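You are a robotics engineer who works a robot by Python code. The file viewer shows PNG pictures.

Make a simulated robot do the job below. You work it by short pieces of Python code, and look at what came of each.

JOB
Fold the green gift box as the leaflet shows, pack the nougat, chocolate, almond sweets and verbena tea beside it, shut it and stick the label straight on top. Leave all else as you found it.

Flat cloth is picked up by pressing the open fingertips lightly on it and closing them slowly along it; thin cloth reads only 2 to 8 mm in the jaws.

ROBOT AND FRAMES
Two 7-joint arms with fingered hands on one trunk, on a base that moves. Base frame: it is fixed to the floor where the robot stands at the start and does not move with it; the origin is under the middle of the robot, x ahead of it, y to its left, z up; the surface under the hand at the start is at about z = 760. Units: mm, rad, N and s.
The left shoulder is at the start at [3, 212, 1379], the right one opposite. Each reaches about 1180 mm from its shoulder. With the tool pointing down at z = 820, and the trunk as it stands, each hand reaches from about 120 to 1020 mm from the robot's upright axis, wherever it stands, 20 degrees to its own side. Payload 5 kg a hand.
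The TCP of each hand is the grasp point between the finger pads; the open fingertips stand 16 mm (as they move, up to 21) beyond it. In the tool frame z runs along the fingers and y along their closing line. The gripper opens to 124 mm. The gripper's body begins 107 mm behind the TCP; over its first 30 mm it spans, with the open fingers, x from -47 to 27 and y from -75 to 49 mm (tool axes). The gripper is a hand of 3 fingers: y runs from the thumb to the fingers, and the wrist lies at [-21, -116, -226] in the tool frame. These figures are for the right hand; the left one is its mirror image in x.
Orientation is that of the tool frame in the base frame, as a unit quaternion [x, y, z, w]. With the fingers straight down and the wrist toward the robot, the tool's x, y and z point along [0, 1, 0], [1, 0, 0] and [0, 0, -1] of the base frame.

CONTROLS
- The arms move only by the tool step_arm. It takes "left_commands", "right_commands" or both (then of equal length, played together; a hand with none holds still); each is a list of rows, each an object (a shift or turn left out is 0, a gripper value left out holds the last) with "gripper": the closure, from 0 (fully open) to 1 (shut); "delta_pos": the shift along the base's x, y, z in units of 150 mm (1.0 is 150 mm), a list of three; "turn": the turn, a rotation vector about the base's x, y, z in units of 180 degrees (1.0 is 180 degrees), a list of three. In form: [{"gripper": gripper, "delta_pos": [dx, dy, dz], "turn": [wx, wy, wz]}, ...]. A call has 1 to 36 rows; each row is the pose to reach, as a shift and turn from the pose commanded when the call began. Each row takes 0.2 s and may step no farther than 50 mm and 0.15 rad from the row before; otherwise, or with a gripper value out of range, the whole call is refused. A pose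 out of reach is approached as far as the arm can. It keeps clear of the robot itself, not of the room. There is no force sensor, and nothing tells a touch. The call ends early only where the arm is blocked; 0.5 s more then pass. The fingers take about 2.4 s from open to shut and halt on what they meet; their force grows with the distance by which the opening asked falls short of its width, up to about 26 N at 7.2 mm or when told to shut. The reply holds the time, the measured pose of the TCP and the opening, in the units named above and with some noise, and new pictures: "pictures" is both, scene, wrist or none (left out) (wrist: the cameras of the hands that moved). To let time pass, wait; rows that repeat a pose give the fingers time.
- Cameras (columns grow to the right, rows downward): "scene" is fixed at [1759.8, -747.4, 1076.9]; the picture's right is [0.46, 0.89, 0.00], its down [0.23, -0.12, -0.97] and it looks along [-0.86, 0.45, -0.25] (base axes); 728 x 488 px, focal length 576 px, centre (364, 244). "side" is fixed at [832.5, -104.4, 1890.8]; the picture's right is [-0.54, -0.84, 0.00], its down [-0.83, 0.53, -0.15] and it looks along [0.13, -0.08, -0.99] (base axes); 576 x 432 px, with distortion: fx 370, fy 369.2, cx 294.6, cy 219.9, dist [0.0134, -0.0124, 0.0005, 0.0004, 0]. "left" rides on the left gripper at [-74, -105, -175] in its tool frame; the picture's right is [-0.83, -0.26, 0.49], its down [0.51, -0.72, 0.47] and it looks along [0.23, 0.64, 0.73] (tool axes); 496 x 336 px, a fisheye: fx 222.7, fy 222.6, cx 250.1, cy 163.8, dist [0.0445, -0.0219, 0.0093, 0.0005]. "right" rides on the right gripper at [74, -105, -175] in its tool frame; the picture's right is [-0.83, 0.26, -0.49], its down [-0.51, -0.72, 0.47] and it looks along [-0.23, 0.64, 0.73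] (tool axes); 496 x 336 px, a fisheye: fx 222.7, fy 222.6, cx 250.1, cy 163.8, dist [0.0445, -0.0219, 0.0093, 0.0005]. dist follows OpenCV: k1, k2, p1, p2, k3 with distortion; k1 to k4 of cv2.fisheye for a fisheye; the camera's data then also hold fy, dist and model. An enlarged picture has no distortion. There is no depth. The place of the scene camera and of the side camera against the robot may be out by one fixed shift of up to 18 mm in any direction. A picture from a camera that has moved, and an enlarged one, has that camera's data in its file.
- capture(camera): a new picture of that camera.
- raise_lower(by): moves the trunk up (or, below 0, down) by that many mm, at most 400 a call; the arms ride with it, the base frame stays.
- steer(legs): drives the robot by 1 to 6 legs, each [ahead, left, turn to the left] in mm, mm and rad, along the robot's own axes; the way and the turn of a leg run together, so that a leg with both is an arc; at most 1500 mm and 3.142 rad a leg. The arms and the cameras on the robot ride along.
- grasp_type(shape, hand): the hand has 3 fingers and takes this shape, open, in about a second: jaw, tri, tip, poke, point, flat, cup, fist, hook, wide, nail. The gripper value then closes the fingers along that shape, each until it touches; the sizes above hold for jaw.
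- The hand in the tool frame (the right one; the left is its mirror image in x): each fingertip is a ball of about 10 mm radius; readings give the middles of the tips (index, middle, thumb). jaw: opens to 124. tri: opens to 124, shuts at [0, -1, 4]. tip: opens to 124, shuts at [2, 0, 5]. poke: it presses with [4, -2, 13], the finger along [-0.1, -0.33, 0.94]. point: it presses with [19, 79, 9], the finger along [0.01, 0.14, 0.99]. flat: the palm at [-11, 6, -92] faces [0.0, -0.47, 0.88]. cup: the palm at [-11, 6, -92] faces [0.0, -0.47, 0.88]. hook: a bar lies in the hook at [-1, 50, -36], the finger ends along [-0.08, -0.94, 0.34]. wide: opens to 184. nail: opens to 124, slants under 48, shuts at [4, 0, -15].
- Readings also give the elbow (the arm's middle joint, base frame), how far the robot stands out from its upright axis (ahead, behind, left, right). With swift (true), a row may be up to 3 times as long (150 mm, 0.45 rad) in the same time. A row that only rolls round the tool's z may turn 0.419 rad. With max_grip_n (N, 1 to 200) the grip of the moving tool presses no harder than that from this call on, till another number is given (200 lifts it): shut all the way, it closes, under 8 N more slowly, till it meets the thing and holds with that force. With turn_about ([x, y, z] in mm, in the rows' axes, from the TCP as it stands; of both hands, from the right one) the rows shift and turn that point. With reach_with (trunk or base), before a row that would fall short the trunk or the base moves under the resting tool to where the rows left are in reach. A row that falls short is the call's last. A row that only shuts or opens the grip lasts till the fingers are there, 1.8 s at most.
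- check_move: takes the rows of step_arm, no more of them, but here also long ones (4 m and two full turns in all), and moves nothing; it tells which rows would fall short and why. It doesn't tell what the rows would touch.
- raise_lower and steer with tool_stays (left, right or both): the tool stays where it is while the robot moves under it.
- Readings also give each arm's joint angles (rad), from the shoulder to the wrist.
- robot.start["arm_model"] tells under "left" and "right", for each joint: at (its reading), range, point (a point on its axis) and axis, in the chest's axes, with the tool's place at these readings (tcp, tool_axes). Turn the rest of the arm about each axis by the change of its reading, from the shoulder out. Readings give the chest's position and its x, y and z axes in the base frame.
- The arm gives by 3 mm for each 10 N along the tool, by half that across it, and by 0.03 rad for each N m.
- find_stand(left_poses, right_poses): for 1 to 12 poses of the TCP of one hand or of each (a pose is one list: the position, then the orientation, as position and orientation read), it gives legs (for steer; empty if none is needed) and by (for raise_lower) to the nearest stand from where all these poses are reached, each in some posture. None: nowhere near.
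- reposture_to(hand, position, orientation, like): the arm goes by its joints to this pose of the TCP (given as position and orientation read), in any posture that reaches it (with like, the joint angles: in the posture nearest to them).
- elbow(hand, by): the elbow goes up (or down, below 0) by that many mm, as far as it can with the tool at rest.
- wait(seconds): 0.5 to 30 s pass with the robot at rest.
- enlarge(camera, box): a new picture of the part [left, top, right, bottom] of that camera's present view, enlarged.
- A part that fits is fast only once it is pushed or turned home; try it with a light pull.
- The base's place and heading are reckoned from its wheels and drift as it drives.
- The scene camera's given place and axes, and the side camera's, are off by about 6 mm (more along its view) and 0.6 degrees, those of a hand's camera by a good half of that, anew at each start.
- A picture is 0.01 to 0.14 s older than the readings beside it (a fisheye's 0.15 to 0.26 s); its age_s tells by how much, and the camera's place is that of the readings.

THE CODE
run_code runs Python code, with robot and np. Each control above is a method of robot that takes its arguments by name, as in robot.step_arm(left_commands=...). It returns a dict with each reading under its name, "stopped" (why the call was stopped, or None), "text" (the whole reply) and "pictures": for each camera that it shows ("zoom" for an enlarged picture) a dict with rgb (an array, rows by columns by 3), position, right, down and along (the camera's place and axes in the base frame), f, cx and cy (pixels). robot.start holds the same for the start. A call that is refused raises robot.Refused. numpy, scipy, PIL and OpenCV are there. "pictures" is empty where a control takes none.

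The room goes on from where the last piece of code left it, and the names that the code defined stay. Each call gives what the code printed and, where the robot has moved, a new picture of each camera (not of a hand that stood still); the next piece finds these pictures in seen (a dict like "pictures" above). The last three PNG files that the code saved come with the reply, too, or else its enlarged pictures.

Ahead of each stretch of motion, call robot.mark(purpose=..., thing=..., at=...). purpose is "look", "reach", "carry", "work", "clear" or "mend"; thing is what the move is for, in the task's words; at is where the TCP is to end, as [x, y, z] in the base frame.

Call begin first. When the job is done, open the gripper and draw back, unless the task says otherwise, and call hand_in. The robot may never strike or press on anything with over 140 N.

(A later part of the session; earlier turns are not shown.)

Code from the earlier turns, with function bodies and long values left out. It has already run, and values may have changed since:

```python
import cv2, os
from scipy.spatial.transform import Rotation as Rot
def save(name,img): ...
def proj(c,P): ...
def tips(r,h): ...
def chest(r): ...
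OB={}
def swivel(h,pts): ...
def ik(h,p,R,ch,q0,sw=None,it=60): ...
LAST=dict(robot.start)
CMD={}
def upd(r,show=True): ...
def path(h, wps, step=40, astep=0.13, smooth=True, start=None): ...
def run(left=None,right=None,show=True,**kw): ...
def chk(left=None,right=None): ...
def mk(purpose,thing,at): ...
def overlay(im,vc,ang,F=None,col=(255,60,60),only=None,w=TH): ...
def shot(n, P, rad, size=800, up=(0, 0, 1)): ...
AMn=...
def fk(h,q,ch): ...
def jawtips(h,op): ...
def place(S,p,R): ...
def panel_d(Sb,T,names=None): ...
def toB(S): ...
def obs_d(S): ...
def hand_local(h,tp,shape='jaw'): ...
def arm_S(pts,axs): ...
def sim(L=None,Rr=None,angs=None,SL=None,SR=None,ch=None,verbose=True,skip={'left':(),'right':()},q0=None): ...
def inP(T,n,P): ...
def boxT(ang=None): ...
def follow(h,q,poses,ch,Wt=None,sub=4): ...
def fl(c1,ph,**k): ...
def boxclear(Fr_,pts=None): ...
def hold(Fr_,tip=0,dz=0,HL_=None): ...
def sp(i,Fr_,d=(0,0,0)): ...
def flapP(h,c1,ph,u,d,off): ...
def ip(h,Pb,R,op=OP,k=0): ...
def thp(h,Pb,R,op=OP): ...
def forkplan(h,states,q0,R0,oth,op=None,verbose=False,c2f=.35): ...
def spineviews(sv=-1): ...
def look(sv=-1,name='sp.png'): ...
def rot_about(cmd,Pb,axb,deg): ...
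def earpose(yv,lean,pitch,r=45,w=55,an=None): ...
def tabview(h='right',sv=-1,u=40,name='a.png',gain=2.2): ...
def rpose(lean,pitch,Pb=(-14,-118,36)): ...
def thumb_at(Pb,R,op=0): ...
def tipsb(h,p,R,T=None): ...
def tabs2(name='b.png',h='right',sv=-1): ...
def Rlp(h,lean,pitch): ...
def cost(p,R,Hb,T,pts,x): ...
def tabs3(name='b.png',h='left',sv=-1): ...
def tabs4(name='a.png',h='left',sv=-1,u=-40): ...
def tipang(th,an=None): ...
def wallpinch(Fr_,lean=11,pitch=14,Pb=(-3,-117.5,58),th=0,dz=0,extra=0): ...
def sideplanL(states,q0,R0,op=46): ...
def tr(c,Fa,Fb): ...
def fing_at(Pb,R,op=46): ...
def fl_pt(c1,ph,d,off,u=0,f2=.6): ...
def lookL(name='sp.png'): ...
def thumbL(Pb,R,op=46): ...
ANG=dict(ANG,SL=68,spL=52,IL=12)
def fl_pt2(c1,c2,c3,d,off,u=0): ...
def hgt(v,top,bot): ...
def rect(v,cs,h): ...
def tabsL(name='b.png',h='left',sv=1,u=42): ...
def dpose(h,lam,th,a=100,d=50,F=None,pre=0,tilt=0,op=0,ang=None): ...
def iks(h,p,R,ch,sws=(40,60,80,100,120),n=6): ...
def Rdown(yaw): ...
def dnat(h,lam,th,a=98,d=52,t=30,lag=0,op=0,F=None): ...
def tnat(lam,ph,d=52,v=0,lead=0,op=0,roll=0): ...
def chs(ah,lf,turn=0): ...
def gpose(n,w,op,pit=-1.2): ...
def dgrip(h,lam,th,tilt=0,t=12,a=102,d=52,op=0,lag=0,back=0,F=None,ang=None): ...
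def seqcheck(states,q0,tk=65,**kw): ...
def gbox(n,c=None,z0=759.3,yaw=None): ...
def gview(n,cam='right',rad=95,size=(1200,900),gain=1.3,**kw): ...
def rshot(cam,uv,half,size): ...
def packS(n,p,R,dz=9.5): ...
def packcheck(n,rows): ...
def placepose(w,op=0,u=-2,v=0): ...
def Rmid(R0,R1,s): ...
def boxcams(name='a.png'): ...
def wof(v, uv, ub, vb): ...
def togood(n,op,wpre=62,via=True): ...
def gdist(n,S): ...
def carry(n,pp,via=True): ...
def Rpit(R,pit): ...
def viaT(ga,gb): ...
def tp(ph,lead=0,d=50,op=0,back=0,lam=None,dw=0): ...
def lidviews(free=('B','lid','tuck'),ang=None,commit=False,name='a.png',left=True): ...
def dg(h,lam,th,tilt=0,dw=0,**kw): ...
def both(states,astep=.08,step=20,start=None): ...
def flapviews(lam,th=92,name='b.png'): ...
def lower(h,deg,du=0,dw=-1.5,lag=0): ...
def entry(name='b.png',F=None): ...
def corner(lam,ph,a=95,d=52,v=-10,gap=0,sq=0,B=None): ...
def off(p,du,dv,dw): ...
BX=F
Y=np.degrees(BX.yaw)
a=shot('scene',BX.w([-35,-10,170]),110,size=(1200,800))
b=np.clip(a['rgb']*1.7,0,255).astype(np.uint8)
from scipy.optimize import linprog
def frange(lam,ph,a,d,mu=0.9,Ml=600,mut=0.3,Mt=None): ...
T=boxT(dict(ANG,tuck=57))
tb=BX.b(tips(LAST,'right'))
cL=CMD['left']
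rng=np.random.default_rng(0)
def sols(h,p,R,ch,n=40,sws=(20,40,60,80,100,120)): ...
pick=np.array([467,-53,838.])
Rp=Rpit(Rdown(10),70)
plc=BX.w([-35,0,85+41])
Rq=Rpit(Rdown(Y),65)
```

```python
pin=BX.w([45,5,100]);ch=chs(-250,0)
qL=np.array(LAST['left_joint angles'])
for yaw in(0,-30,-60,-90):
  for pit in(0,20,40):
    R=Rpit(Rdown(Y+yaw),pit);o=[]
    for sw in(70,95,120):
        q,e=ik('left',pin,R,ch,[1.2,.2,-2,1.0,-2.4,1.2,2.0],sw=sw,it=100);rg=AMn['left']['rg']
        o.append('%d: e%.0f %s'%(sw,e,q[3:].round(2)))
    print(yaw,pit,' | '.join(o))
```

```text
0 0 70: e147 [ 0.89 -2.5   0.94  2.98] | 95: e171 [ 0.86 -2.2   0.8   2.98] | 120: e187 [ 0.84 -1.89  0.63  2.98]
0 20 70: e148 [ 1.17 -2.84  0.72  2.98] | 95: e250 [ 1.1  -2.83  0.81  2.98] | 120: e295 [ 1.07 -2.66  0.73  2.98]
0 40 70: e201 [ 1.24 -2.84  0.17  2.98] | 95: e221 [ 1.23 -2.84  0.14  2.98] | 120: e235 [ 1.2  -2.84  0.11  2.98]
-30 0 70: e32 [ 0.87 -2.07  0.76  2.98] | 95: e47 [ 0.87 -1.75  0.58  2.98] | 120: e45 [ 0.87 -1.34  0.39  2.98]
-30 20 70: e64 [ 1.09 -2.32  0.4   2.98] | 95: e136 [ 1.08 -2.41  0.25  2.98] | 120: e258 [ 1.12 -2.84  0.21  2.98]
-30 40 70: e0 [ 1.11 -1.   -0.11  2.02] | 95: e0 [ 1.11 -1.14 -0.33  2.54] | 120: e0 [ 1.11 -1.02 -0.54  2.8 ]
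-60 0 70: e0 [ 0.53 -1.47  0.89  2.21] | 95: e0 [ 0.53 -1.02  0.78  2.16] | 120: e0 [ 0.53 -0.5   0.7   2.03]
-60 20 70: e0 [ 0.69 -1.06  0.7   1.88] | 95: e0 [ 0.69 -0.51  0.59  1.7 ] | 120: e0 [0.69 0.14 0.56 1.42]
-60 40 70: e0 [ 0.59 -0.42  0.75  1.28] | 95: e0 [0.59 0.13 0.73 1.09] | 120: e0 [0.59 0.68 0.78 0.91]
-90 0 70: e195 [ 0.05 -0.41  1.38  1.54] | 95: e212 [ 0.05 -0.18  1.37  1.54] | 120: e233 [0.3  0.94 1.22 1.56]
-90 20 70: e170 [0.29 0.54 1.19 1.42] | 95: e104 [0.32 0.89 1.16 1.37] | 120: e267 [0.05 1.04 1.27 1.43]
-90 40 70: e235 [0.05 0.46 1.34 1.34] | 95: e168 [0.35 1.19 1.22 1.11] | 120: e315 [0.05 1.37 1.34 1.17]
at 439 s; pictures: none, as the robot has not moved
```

```python
ch=chest(LAST);ANG.update(tuck=57)
cL=CMD['left'];g24=1-24/124
p1=cL[0]+cL[1][:,1]*11+[0,0,-2];p2=p1+BX.R@[-33,0,2];p3=p2+BX.R@[0,48,22]
L1=path('left',[(p1,None,g24)],step=6);L2=path('left',[(p2,None,None),(p3,None,None)],step=14,start=L1[-1])
q=sim(L1+L2,None,skip={'left':(0,1,2,8,9,10,16,17,18),'right':list(range(23))})
for a in (L1+L2):
    S=toB(place(hand_local('left',jawtips('left',124*(1-a[2]))),a[0],a[1]));pd=panel_d(S,boxT());print(BX.b(a[0]).round(),round(124*(1-a[2])),{k:(pd[k].min().round(1),int(pd[k].argmin())) for k in('dL','tuck','spL','F')})
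q3=q['left']
for yaw,pit,P in[(-60,20,(-20,205,205)),(-45,25,(-20,215,215)),(-30,30,(-10,230,220)),(0,20,(0,240,220))]:
    print(yaw,pit);[print('   ',s) for s in sols('left',BX.w(P),Rpit(Rdown(Y+yaw),pit),ch,n=60,sws=(60,90,120))]
```

```text
left obs (13, 8, 47, 'lstand') box (-1, 0, 21, 'tuck') ikerr 8.1 lim 0.01 |q6|min 1.76 sw end 124 q [ 1.59  0.14 -2.55  2.13 -2.86  1.82  1.18]
right obs (164, 0, 8, 'table') box (71, 0, 23, 'lid') ikerr 0.0 lim 0.31 |q6|min 1.70 sw end 61 q [ 0.7   0.78 -0.88  2.16  0.62 -1.7   1.21]
between 73 at 0 of 10
[-37. 113. 119.] 8 {'dL': (np.float64(-1.6), 8), 'tuck': (np.float64(-1.1), 21), 'spL': (np.float64(4.3), 8), 'F': (np.float64(29.9), 10)}
[-36. 117. 117.] 16 {'dL': (np.float64(0.1), 16), 'tuck': (np.float64(-0.4), 21), 'spL': (np.float64(3.0), 8), 'F': (np.float64(33.9), 10)}
[-36. 120. 115.] 24 {'dL': (np.float64(0.4), 16), 'tuck': (np.float64(0.7), 21), 'spL': (np.float64(5.7), 8), 'F': (np.float64(36.6), 8)}
[-53. 120. 116.] 24 {'dL': (np.float64(0.8), 16), 'tuck': (np.float64(5.5), 20), 'spL': (np.float64(5.6), 8), 'F': (np.float64(22.1), 8)}
[-65. 120. 116.] 24 {'dL': (np.float64(5.3), 16), 'tuck': (np.float64(12.6), 20), 'spL': (np.float64(6.3), 8), 'F': (np.float64(13.7), 8)}
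[-69. 120. 118.] 24 {'dL': (np.float64(7.9), 16), 'tuck': (np.float64(13.5), 19), 'spL': (np.float64(7.4), 8), 'F': (np.float64(12.8), 8)}
[-69. 125. 121.] 24 {'dL': (np.float64(6.7), 16), 'tuck': (np.float64(12.2), 19), 'spL': (np.float64(13.3), 8), 'F': (np.float64(18.2), 8)}
[-69. 136. 126.] 24 {'dL': (np.float64(7.7), 16), 'tuck': (np.float64(12.2), 19), 'spL': (np.float64(24.8), 8), 'F': (np.float64(29.2), 8)}
[-69. 151. 132.] 24 {'dL': (np.float64(16.5), 16), 'tuck': (np.float64(18.3), 18), 'spL': (np.float64(40.5), 8), 'F': (np.float64(44.6), 8)}
[-69. 168. 139.] 24 {'dL': (np.float64(31.4), 16), 'tuck': (np.float64(27.8), 18), 'spL': (np.float64(55.7), 16), 'F': (np.float64(58.4), 16)}
-60 20
    (60, [0.63, 0.78, -0.75, 1.94, -1.71, 0.86, 2.53], np.float64(0.47), 12, 'lstand')
    (90, [1.22, 0.96, -1.54, 1.94, -1.42, 0.42, 2.52], np.float64(0.48), 109, 'lstand')
    (120, [1.83, 0.81, -2.34, 1.94, 0.47, 0.12, 0.88], np.float64(0.23), 163, 'lstand')
    (120, [1.84, 0.81, -2.34, 1.94, -2.67, -0.12, -2.26], np.float64(0.19), 163, 'lstand')
-45 25
    (60, [0.51, 0.82, -0.69, 2.06, -2.01, 0.68, 2.87], np.float64(0.13), -1, 'lstand')
    (90, [1.15, 1.03, -1.51, 2.06, -2.24, 0.28, -2.88], np.float64(0.12), 80, 'lstand')
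    (90, [1.15, 1.03, -1.51, 2.06, 0.9, -0.28, 0.26], np.float64(0.46), 80, 'lstand')
    (120, [1.84, 0.86, -2.38, 2.06, 2.27, 0.26, -0.83], np.float64(0.18), 135, 'lstand')
    (120, [1.84, 0.86, -2.38, 2.06, -0.87, -0.26, 2.31], np.float64(0.19), 135, 'lstand')
-30 30
    (60, [0.42, 0.84, -0.68, 2.13, -2.51, 0.58, -2.91], np.float64(0.09), -15, 'lstand')
    (120, [1.81, 0.87, -2.4, 2.13, 2.51, 0.58, -0.98], np.float64(0.16), 89, 'lstand')
    (120, [1.81, 0.87, -2.4, 2.13, -0.64, -0.58, 2.16], np.float64(0.16), 89, 'lstand')
0 20
    (60, [0.64, 0.77, -0.94, 2.21, 0.09, -1.18, 0.99], np.float64(0.3), 11, 'lstand')
    (90, [1.29, 0.89, -1.69, 2.21, 0.09, -1.14, 1.51], np.float64(0.3), 88, 'lstand')
    (120, [1.86, 0.68, -2.38, 2.21, 0.05, -1.1, 2.05], np.float64(0.19), 92, 'lstand')
at 439 s; pictures: none, as the robot has not moved
```

```python
qg=np.array([1.3,0.93,-1.65,1.9,-1.3,0.55,2.35])
pg,Rg,_,_=fk('left',qg,ch);print(BX.b(pg),(BX.R.T@Rg).round(2))
q2=follow('left',LAST['left_joint angles'],[(a[0],a[1]) for a in L1+path('left',[(p2,None,None)],step=14,start=L1[-1])],ch)[-1]
def jrows(h,qa,qb,n,ch): return [fk(h,qa+(qb-qa)*s,ch)[:2] for s in np.linspace(0,1,n+1)[1:]]
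J=jrows('left',q2,qg,8,ch)
for p,R in J: print(BX.b(p).round(),(BX.R.T@R)[:,2].round(2),(BX.R.T@R)[:,1].round(2),round(np.degrees(Rot.from_matrix(R@cL[1].T).magnitude())))
```

```text
[-51.12 210.87 171.18] [[ 0.93  0.35  0.06]
 [ 0.35 -0.91 -0.22]
 [-0.03  0.22 -0.97]]
[-78. 156.  80.] [ 0.89 -0.1  -0.44] [-0.16  0.84 -0.52] 23
[-98. 183.  49.] [ 0.83  0.06 -0.55] [-0.47  0.6  -0.65] 47
[-121.  197.   30.] [ 0.71  0.19 -0.68] [-0.7   0.23 -0.68] 72
[-139.  197.   26.] [ 0.55  0.25 -0.79] [-0.77 -0.19 -0.6 ] 97
[-144.  190.   38.] [ 0.37  0.25 -0.89] [-0.67 -0.6  -0.44] 123
[-131.  184.   66.] [ 0.21  0.16 -0.97] [-0.4  -0.89 -0.23] 150
[-98. 187. 112.] [ 0.09 -0.01 -1.  ] [-0.03 -1.    0.01] 176
[-51. 211. 171.] [ 0.06 -0.22 -0.97] [ 0.35 -0.91  0.22] 158
at 439 s; pictures: none, as the robot has not moved
```

```python
Js=[cL[1]]+[R for p,R in J]
def Rj(s):
    i=min(int(s),7);return Rmid(Js[i],Js[i+1],s-i)
wp=[(p2,Rj(0.15),None),(BX.w([-72,150,128]),Rj(0.6),None),(BX.w([-78,190,138]),Rj(1.5),None),(BX.w([-90,220,145]),Rj(2.5),None),(BX.w([-100,235,150]),Rj(3.5),None),(BX.w([-102,238,155]),Rj(4.5),None),(BX.w([-95,235,162]),Rj(5.5),None),(BX.w([-80,228,172]),Rj(6.5),0.9),(BX.w([-50,215,185]),Rj(8),1.0)]
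L2=path('left',wp,step=16,start=L1[-1]);print(len(L2))
q=sim(L1+L2,None,skip={'left':(0,1,2,8,9,10,16,17,18),'right':list(range(23))})
qs=follow('left',LAST['left_joint angles'],[(a[0],a[1]) for a in L1+L2],ch)
for a,q_ in zip(L1+L2,qs):
    p,R,pts,axs=fk('left',q_,ch);Sw=np.vstack([place(hand_local('left',jawtips('left',124*(1-a[2]))),a[0],a[1]),arm_S(pts,axs)]);pd=panel_d(toB(Sw),boxT());od=obs_d(Sw);j=np.unravel_index(np.argmin(od),od.shape)
    print(BX.b(a[0]).round(),'e%.0f'%np.linalg.norm(p-a[0]),{k:(int(pd[k].min()),int(pd[k].argmin())) for k in('dL','tuck','spL')},int(od[j]),list(OB)[j[0]],q_[2:].round(2),round(swivel('left',pts)))
chk(left=L1+L2)
```

```text
30
left obs (24, 4, 47, 'lstand') box (-1, 0, 21, 'tuck') ikerr 0.5 lim 0.01 |q6|min 0.65 sw end 88 q [ 1.19  0.94 -1.48  1.91 -1.37  0.65  2.39]
right obs (164, 0, 8, 'table') box (71, 0, 23, 'lid') ikerr 0.0 lim 0.31 |q6|min 1.70 sw end 61 q [ 0.7   0.78 -0.88  2.16  0.62 -1.7   1.21]
between 31 at 14 of 33
[-37. 113. 119.] e0 {'dL': (-1, 8), 'tuck': (-1, 21), 'spL': (4, 8)} 34 lstand [-2.53  2.   -2.86  1.77  1.17] 124
[-36. 117. 117.] e0 {'dL': (0, 16), 'tuck': (0, 21), 'spL': (3, 8)} 32 lstand [-2.54  2.   -2.86  1.76  1.18] 125
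[-36. 120. 115.] e1 {'dL': (0, 16), 'tuck': (0, 21), 'spL': (5, 8)} 30 lstand [-2.55  2.   -2.86  1.76  1.18] 125
[-56. 120. 116.] e0 {'dL': (1, 16), 'tuck': (5, 20), 'spL': (5, 8)} 24 lstand [-2.54  2.03 -2.85  1.79  1.2 ] 123
[-68. 120. 117.] e0 {'dL': (6, 16), 'tuck': (11, 20), 'spL': (5, 8)} 23 lstand [-2.52  2.05 -2.83  1.81  1.21] 121
[-71. 129. 121.] e0 {'dL': (5, 16), 'tuck': (7, 19), 'spL': (14, 8)} 25 lstand [-2.48  2.08 -2.79  1.8   1.23] 119
[-72. 148. 127.] e0 {'dL': (13, 16), 'tuck': (12, 19), 'spL': (32, 8)} 25 lstand [-2.45  2.11 -2.75  1.77  1.25] 117
[-74. 162. 131.] e0 {'dL': (26, 16), 'tuck': (22, 18), 'spL': (45, 8)} 31 lstand [-2.39  2.13 -2.69  1.73  1.27] 115
[-75. 177. 135.] e0 {'dL': (41, 16), 'tuck': (34, 18), 'spL': (58, 8)} 39 lstand [-2.34  2.14 -2.62  1.7   1.3 ] 112
[-78. 189. 138.] e0 {'dL': (54, 16), 'tuck': (47, 18), 'spL': (68, 8)} 49 lstand [-2.28  2.15 -2.54  1.66  1.32] 110
[-81. 200. 140.] e0 {'dL': (67, 16), 'tuck': (59, 18), 'spL': (77, 8)} 57 lstand [-2.22  2.16 -2.47  1.63  1.34] 108
[-85. 210. 142.] e0 {'dL': (79, 16), 'tuck': (71, 18), 'spL': (85, 8)} 67 lstand [-2.17  2.16 -2.4   1.6   1.37] 105
[-89. 217. 144.] e0 {'dL': (89, 18), 'tuck': (81, 18), 'spL': (92, 8)} 77 lstand [-2.12  2.16 -2.32  1.57  1.4 ] 104
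[-92. 223. 146.] e0 {'dL': (98, 18), 'tuck': (91, 18), 'spL': (96, 8)} 77 disp [-2.07  2.15 -2.25  1.54  1.44] 102
[-96. 229. 147.] e0 {'dL': (107, 18), 'tuck': (99, 18), 'spL': (101, 8)} 76 disp [-2.02  2.14 -2.18  1.51  1.47] 100
[-99. 233. 149.] e0 {'dL': (111, 8), 'tuck': (107, 18), 'spL': (103, 8)} 76 disp [-1.97  2.13 -2.1   1.48  1.51] 99
[-100.  235.  150.] e0 {'dL': (111, 8), 'tuck': (111, 26), 'spL': (104, 8)} 79 disp [-1.93  2.11 -2.03  1.45  1.55] 97
[-101.  236.  152.] e0 {'dL': (110, 8), 'tuck': (110, 24), 'spL': (105, 8)} 83 disp [-1.89  2.1  -1.97  1.41  1.59] 96
[-102.  237.  153.] e0 {'dL': (109, 8), 'tuck': (104, 13), 'spL': (104, 8)} 88 disp [-1.85  2.08 -1.91  1.38  1.63] 95
[-102.  238.  154.] e0 {'dL': (108, 8), 'tuck': (97, 12), 'spL': (103, 10)} 94 disp [-1.81  2.06 -1.85  1.34  1.67] 94
[-102.  238.  156.] e0 {'dL': (105, 10), 'tuck': (89, 12), 'spL': (101, 10)} 98 lstand [-1.77  2.04 -1.79  1.31  1.72] 93
[-100.  237.  158.] e0 {'dL': (100, 10), 'tuck': (81, 12), 'spL': (99, 10)} 103 lstand [-1.74  2.02 -1.73  1.27  1.76] 92
[-98. 236. 160.] e0 {'dL': (95, 10), 'tuck': (73, 12), 'spL': (97, 10)} 110 lstand [-1.71  2.   -1.68  1.23  1.81] 91
[-95. 235. 162.] e0 {'dL': (90, 10), 'tuck': (66, 12), 'spL': (96, 10)} 118 lstand [-1.67  1.98 -1.63  1.19  1.86] 91
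[-92. 233. 165.] e0 {'dL': (86, 10), 'tuck': (61, 12), 'spL': (97, 10)} 127 lstand [-1.65  1.96 -1.59  1.14  1.91] 90
[-88. 231. 167.] e0 {'dL': (81, 12), 'tuck': (57, 12), 'spL': (99, 10)} 137 lstand [-1.62  1.95 -1.54  1.09  1.96] 89
[-83. 229. 170.] e0 {'dL': (75, 12), 'tuck': (58, 12), 'spL': (102, 10)} 147 lstand [-1.59  1.93 -1.51  1.04  2.01] 89
[-78. 227. 173.] e0 {'dL': (70, 12), 'tuck': (60, 12), 'spL': (106, 10)} 146 lstand [-1.57  1.92 -1.47  0.99  2.06] 89
[-73. 225. 176.] e0 {'dL': (67, 12), 'tuck': (62, 12), 'spL': (110, 10)} 141 lstand [-1.54  1.92 -1.44  0.93  2.12] 88
[-68. 223. 178.] e0 {'dL': (66, 12), 'tuck': (65, 12), 'spL': (113, 10)} 135 lstand [-1.52  1.91 -1.41  0.86  2.18] 88
[-62. 220. 180.] e0 {'dL': (68, 12), 'tuck': (69, 12), 'spL': (116, 0)} 127 lstand [-1.51  1.91 -1.39  0.79  2.24] 88
[-56. 218. 183.] e0 {'dL': (72, 12), 'tuck': (73, 12), 'spL': (116, 0)} 119 lstand [-1.49  1.91 -1.37  0.72  2.31] 88
[-50. 215. 185.] e0 {'dL': (76, 10), 'tuck': (79, 2), 'spL': (117, 0)} 111 lstand [-1.48  1.91 -1.37  0.65  2.39] 88
check: left hand would fall short: row 30, 31, 32, 33 (row 30: joint 3, 5 at its end (1 is at the shoulder); short by 3.0 mm and 3.316 rad; another posture of the arm reaches the last pose; with reach_with the robot looks for a place from which the rows are in reach)
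left fingertips at the last pose, as now bent (base frame): [[780.0, 47.0, 940.0], [805.0, 51.0, 940.0], [781.0, 64.0, 937.0]]
at 439 s; pictures: scene, side
```

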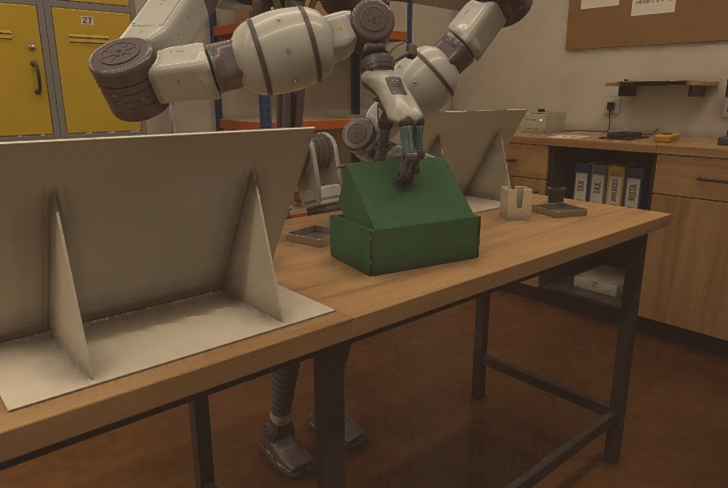

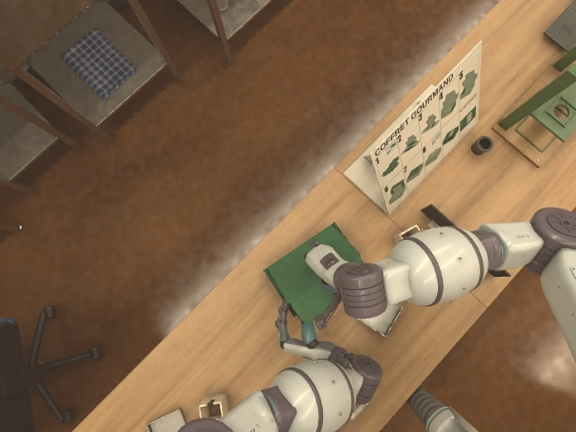

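```python
wp=[(p2,Rj(0.15),None),(BX.w([-72,150,128]),Rj(0.6),None),(BX.w([-76,195,138]),Rj(1.5),None),(BX.w([-80,235,143]),Rj(2.5),None),(BX.w([-85,255,147]),Rj(3.5),None),(BX.w([-88,258,152]),Rj(4.5),None),(BX.w([-85,248,160]),Rj(5.5),None),(BX.w([-75,235,172]),Rj(6.5),0.9),(BX.w([-50,215,185]),Rj(8),1.0)]
L2=path('left',wp,step=18,astep=0.14,start=L1[-1]);print(len(L2))
q=sim(L1+L2,None,skip={'left':(0,1,2,8,9,10,16,17,18),'right':list(range(23))})
mk('clear','left dust flap',L2[-1][0])
r=run(left=L1+[L1[-1]])
V,F,A=lidviews(('lid',))
```

```text
28
left obs (25, 3, 47, 'lstand') box (-1, 0, 21, 'tuck') ikerr 0.5 lim 0.01 |q6|min 0.62 sw end 89 q [ 1.22  0.94 -1.52  1.91 -1.35  0.62  2.38]
right obs (164, 0, 8, 'table') box (71, 0, 23, 'lid') ikerr 0.0 lim 0.31 |q6|min 1.70 sw end 61 q [ 0.7   0.78 -0.88  2.16  0.62 -1.7   1.21]
between 39 at 12 of 31
left jaw tcp(box) [-35.47 120.59 115.  ] err [ 0.32  0.65 -0.22] [ 0.12 -0.07 -0.07] open 23.8 sw 125 (29, 'lstand')
    tips(tool) [[-8.3, 20.4, 4.9], [15.6, 21.6, 5.0], [0.9, -23.1, 4.0]] box [[-24.1, 140.1, 114.3], [-33.1, 135.6, 92.6], [-36.4, 97.8, 120.4]] q [1.56, 0.052, -2.548, 1.995, -2.864, 1.758, 1.178]
right jaw tcp(box) [-32.49  -9.46 176.6 ] err [1.19 0.54 3.07] [ 0.21  0.03 -0.28] open 86.7 sw 61 (187, 'div')
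    tips(tool) [[8.0, 51.8, 5.6], [-15.6, 51.5, 5.3], [0.4, -54.2, 4.5]] box [[15.7, -1.6, 156.6], [15.3, -25.2, 156.9], [-85.7, -8.8, 187.6]] q [0.705, 0.782, -0.88, 2.162, 0.63, -1.703, 1.211]
fit [ 0.54  2.98 -1.3 ] {'lid': 44.5} med res 1.14 {'B': 41, 'lid': 80, 'tuck': 23, 'eBL': 6, 'SL': 32, 'spL': 18, 'eBR': 5, 'dR': 20, 'SR': 23, 'spR': 13, 'IR': 5, 'F': 1, 'dL': 20, 'eFR': 12}
at 441 s; pictures: scene, right, left, side, a.png
```

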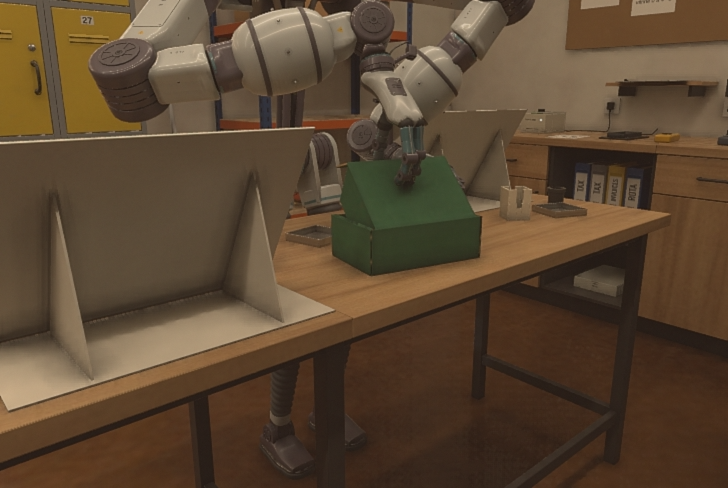

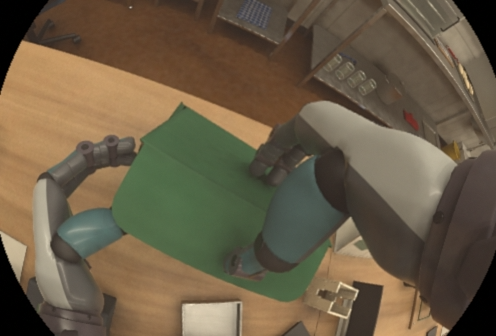

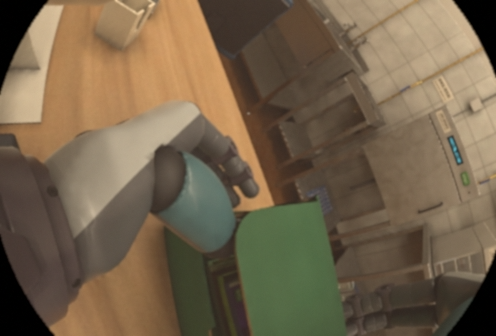

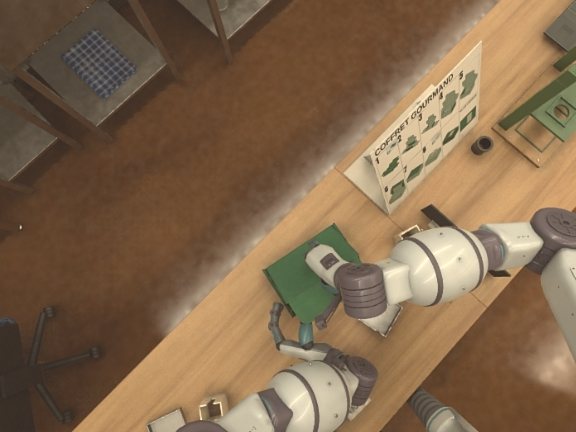

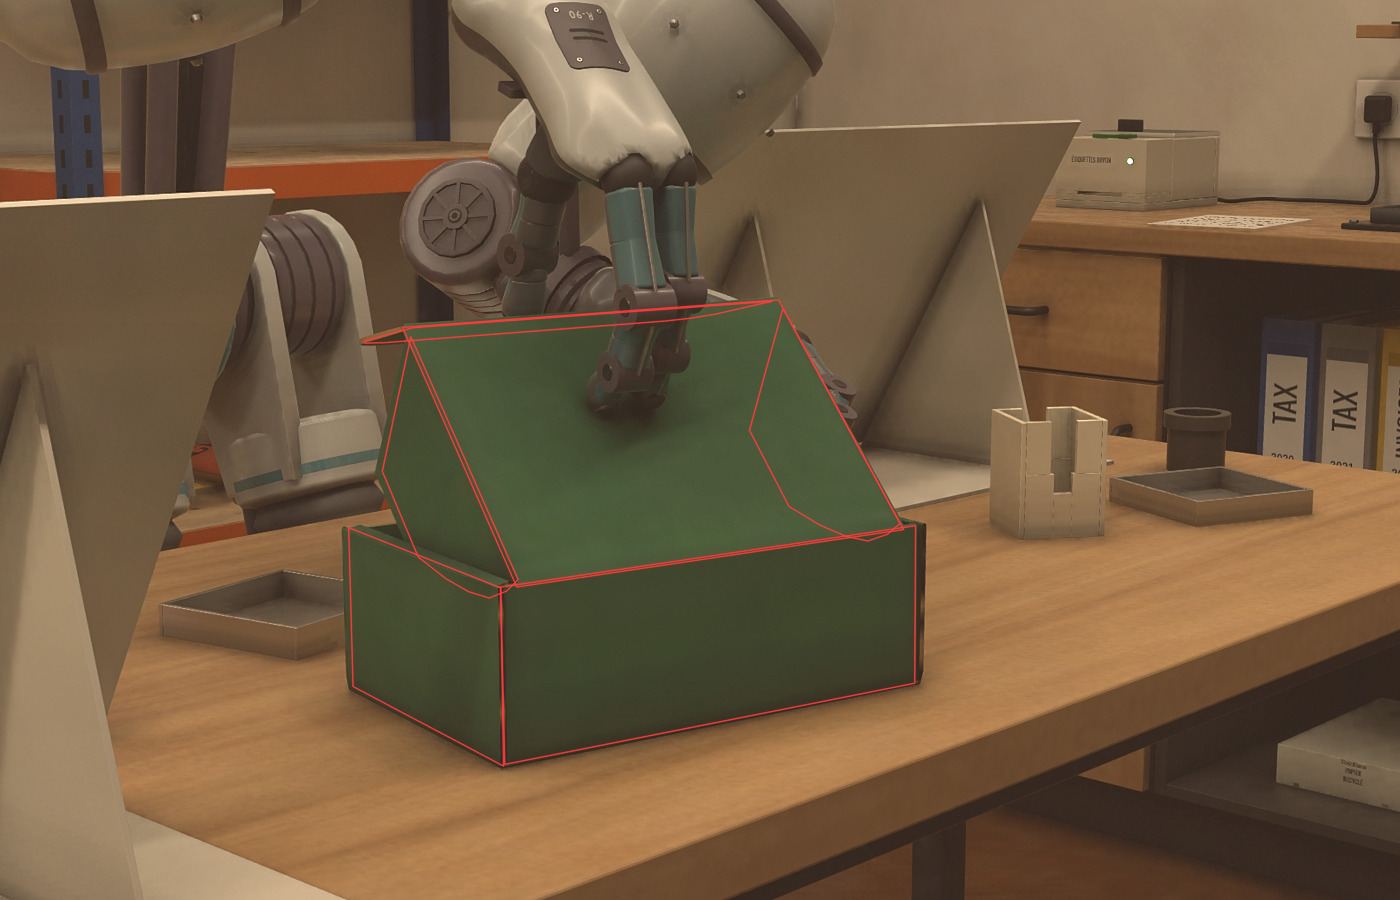

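```python
BX0=BX
wp[0]=(p2+BX.R@[-2,-1.5,0],Rj(0.15),None);wp[1]=(BX.w([-76,150,127]),Rj(0.6),None)
L2=path('left',wp,step=18,astep=0.14)
BX=F;Y=np.degrees(BX.yaw);ANG.update(lid=44.5)
q=sim(L2,None,skip={'left':(),'right':list(range(23))})
chk(left=L2[:14])
```

```text
left obs (24, 2, 47, 'lstand') box (1, 0, 8, 'spL') ikerr 0.0 lim 0.01 |q6|min 0.63 sw end 89 q [ 1.22  0.94 -1.51  1.92 -1.36  0.63  2.39]
right obs (164, 0, 0, 'table') box (70, 0, 23, 'lid') ikerr 0.0 lim 0.31 |q6|min 1.70 sw end 61 q [ 0.7   0.79 -0.88  2.17  0.62 -1.7   1.21]
between 38 at 10 of 28
check: every row is in reach
left fingertips at the last pose, as now bent (base frame): [[733.0, 102.0, 891.0], [739.0, 79.0, 887.0], [769.0, 100.0, 918.0]]
at 441 s; pictures: scene, side
```

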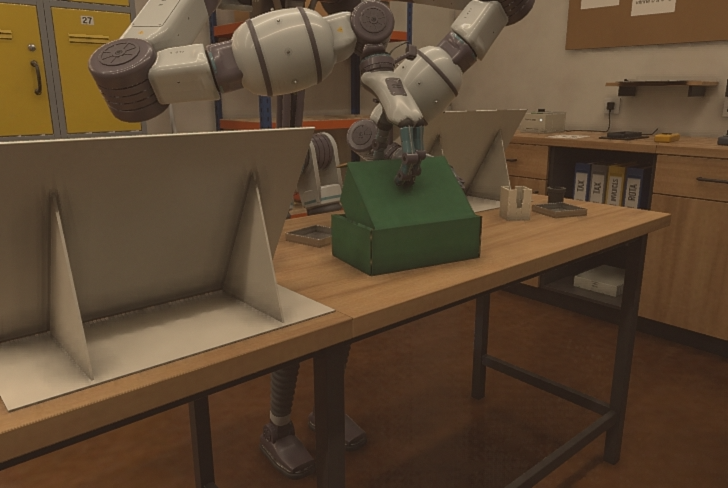

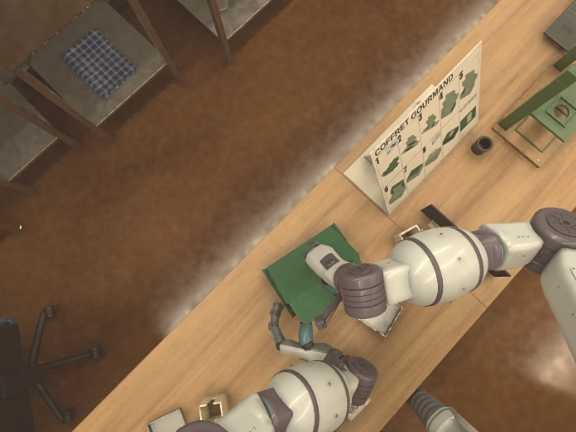

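```python
wp[0]=(p2+BX.R@[-2,0.5,3],Rj(0.15),1-31/124)
L2=path('left',wp,step=18,astep=0.14)
L2[0][2]=1-31/124;L2[0][0]=L2[0][0]+[0,0,1]
q=sim(L2,None,skip={'left':(),'right':list(range(23))})
for a in L2[:6]:
    pd=panel_d(toB(place(hand_local('left',jawtips('left',124*(1-a[2]))),a[0],a[1])),boxT());print(BX.b(a[0]).round(),{k:(pd[k].min().round(1),int(pd[k].argmin())) for k in('dL','tuck','spL')})
r=run(left=L2[:14])
if not r['stopped']:
    print(fk('left',LAST['left_joint angles'],chest(LAST))[0]);q=sim(L2[14:],None,skip={'left':(),'right':list(range(23))})
```

```text
left obs (24, 1, 47, 'lstand') box (5, 0, 20, 'tuck') ikerr 0.0 lim 0.01 |q6|min 0.63 sw end 89 q [ 1.22  0.94 -1.51  1.92 -1.36  0.63  2.39]
right obs (164, 0, 0, 'table') box (70, 0, 23, 'lid') ikerr 0.0 lim 0.31 |q6|min 1.70 sw end 61 q [ 0.7   0.79 -0.88  2.17  0.62 -1.7   1.21]
between 39 at 10 of 28
[-61. 116. 118.] {'dL': (np.float64(9.7), 16), 'tuck': (np.float64(4.5), 20), 'spL': (np.float64(5.7), 8)}
[-74. 116. 120.] {'dL': (np.float64(16.6), 16), 'tuck': (np.float64(8.6), 19), 'spL': (np.float64(6.5), 8)}
[-78. 129. 124.] {'dL': (np.float64(13.6), 16), 'tuck': (np.float64(7.1), 19), 'spL': (np.float64(18.1), 8)}
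[-80. 149. 128.] {'dL': (np.float64(18.7), 16), 'tuck': (np.float64(12.7), 19), 'spL': (np.float64(36.1), 8)}
[-80. 166. 132.] {'dL': (np.float64(31.3), 16), 'tuck': (np.float64(22.3), 18), 'spL': (np.float64(51.2), 8)}
[-81. 183. 137.] {'dL': (np.float64(46.8), 16), 'tuck': (np.float64(37.4), 18), 'spL': (np.float64(65.5), 8)}
left jaw tcp(box) [-93.48 251.37 147.6 ] err [-0.82 -0.19 -0.94] [-0.27 -0.09  0.15] open 29.8 sw 98 (102, 'lstand')
    tips(tool) [[-8.0, 25.4, 4.7], [16.5, 24.3, 5.0], [0.2, -26.1, 3.6]] box [[-112.5, 256.4, 129.1], [-104.7, 233.3, 126.7], [-71.3, 256.0, 161.0]] q [1.506, 0.66, -1.902, 2.066, -1.955, 1.377, 1.545]
right jaw tcp(box) [-32.74 -13.19 176.7 ] err [1.17 0.56 3.17] [ 0.21 -0.12 -0.28] open 86.9 sw 61 (190, 'div')
    tips(tool) [[8.0, 51.8, 5.6], [-15.8, 53.4, 5.1], [0.4, -54.2, 4.5]] box [[15.3, -4.3, 156.9], [17.4, -28.0, 156.8], [-86.0, -13.8, 187.6]] q [0.712, 0.787, -0.892, 2.162, 0.634, -1.698, 1.218]
[748.44  95.56 906.35]
left obs (97, 0, 12, 'disp') box (60, 7, 12, 'tuck') ikerr 0.0 lim 0.47 |q6|min 0.63 sw end 89 q [ 1.22  0.94 -1.52  1.92 -1.35  0.63  2.39]
right obs (164, 0, 0, 'table') box (70, 0, 23, 'lid') ikerr 0.0 lim 0.31 |q6|min 1.70 sw end 61 q [ 0.71  0.79 -0.89  2.16  0.63 -1.7   1.22]
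between 74 at 0 of 14
at 444 s; pictures: scene, left, side
```

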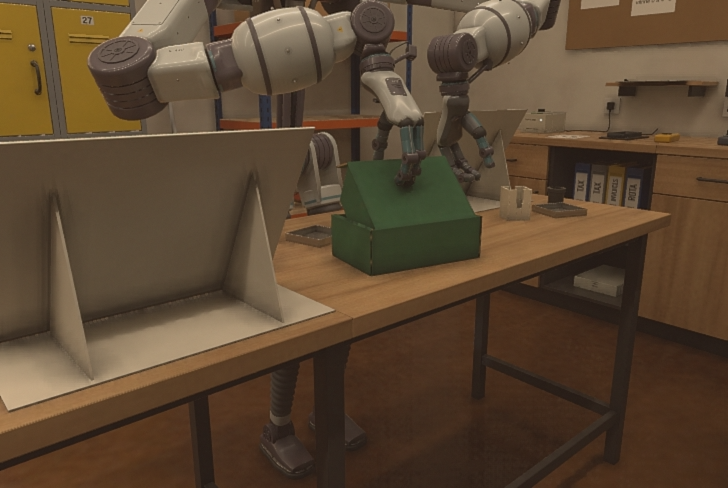

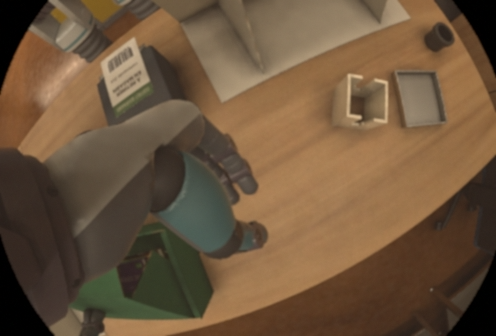

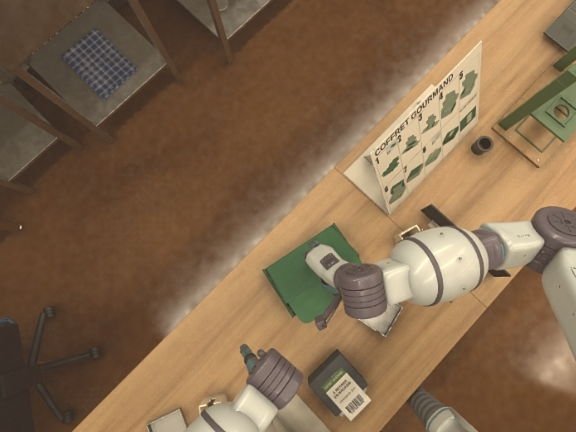

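```python
Lc=np.array([510,-47,836.])
VLa=shot('left',Lc,95,size=(900,900));VLs=shot('side',Lc,95,size=(900,900))
save('a.png',np.clip(np.hstack([VLa['rgb']*1.3,VLs['rgb']*1.2]),0,255).astype(np.uint8))
r=run(left=L2[14:])
V,F,A=lidviews(('lid',),name='b.png')
save('c.png',np.clip(shot('left',BX.w([-50,60,120]),150,size=(1100,900))['rgb']*1.5,0,255).astype(np.uint8))
```

```text
left jaw tcp(box) [-54.69 210.38 184.3 ] err [ 0.66 -0.44 -0.7 ] [0.13 0.08 0.1 ] open 0.0 sw 90 (115, 'lstand')
    tips(tool) [[-8.2, 6.7, 5.3], [15.4, 6.6, 4.7], [0.5, -9.8, 2.9]] box [[-59.5, 200.1, 180.8], [-37.7, 209.2, 180.8], [-57.7, 218.8, 179.3]] q [1.234, 0.944, -1.532, 1.916, -1.356, 0.62, 2.391]
right jaw tcp(box) [-32.74 -13.99 176.3 ] err [ 1.17 -0.24  2.77] [ 0.21 -0.12 -0.28] open 86.3 sw 61 (189, 'div')
    tips(tool) [[8.0, 51.8, 5.6], [-15.7, 51.3, 4.0], [0.4, -54.2, 4.5]] box [[15.3, -5.1, 156.5], [15.7, -28.8, 158.0], [-86.0, -14.6, 187.2]] q [0.714, 0.789, -0.89, 2.166, 0.634, -1.698, 1.22]
fit [-0.15  0.11 -0.04] {'lid': 44.5} med res 1.08 {'F': 2, 'B': 41, 'lid': 80, 'tuck': 27, 'eBL': 6, 'eFL': 4, 'SL': 32, 'spL': 23, 'eBR': 4, 'dR': 21, 'SR': 23, 'spR': 13, 'IR': 5, 'dL': 20, 'IL': 1, 'eFR': 13}
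at 447 s; pictures: scene, left, side, a.png, b.png, c.png
```

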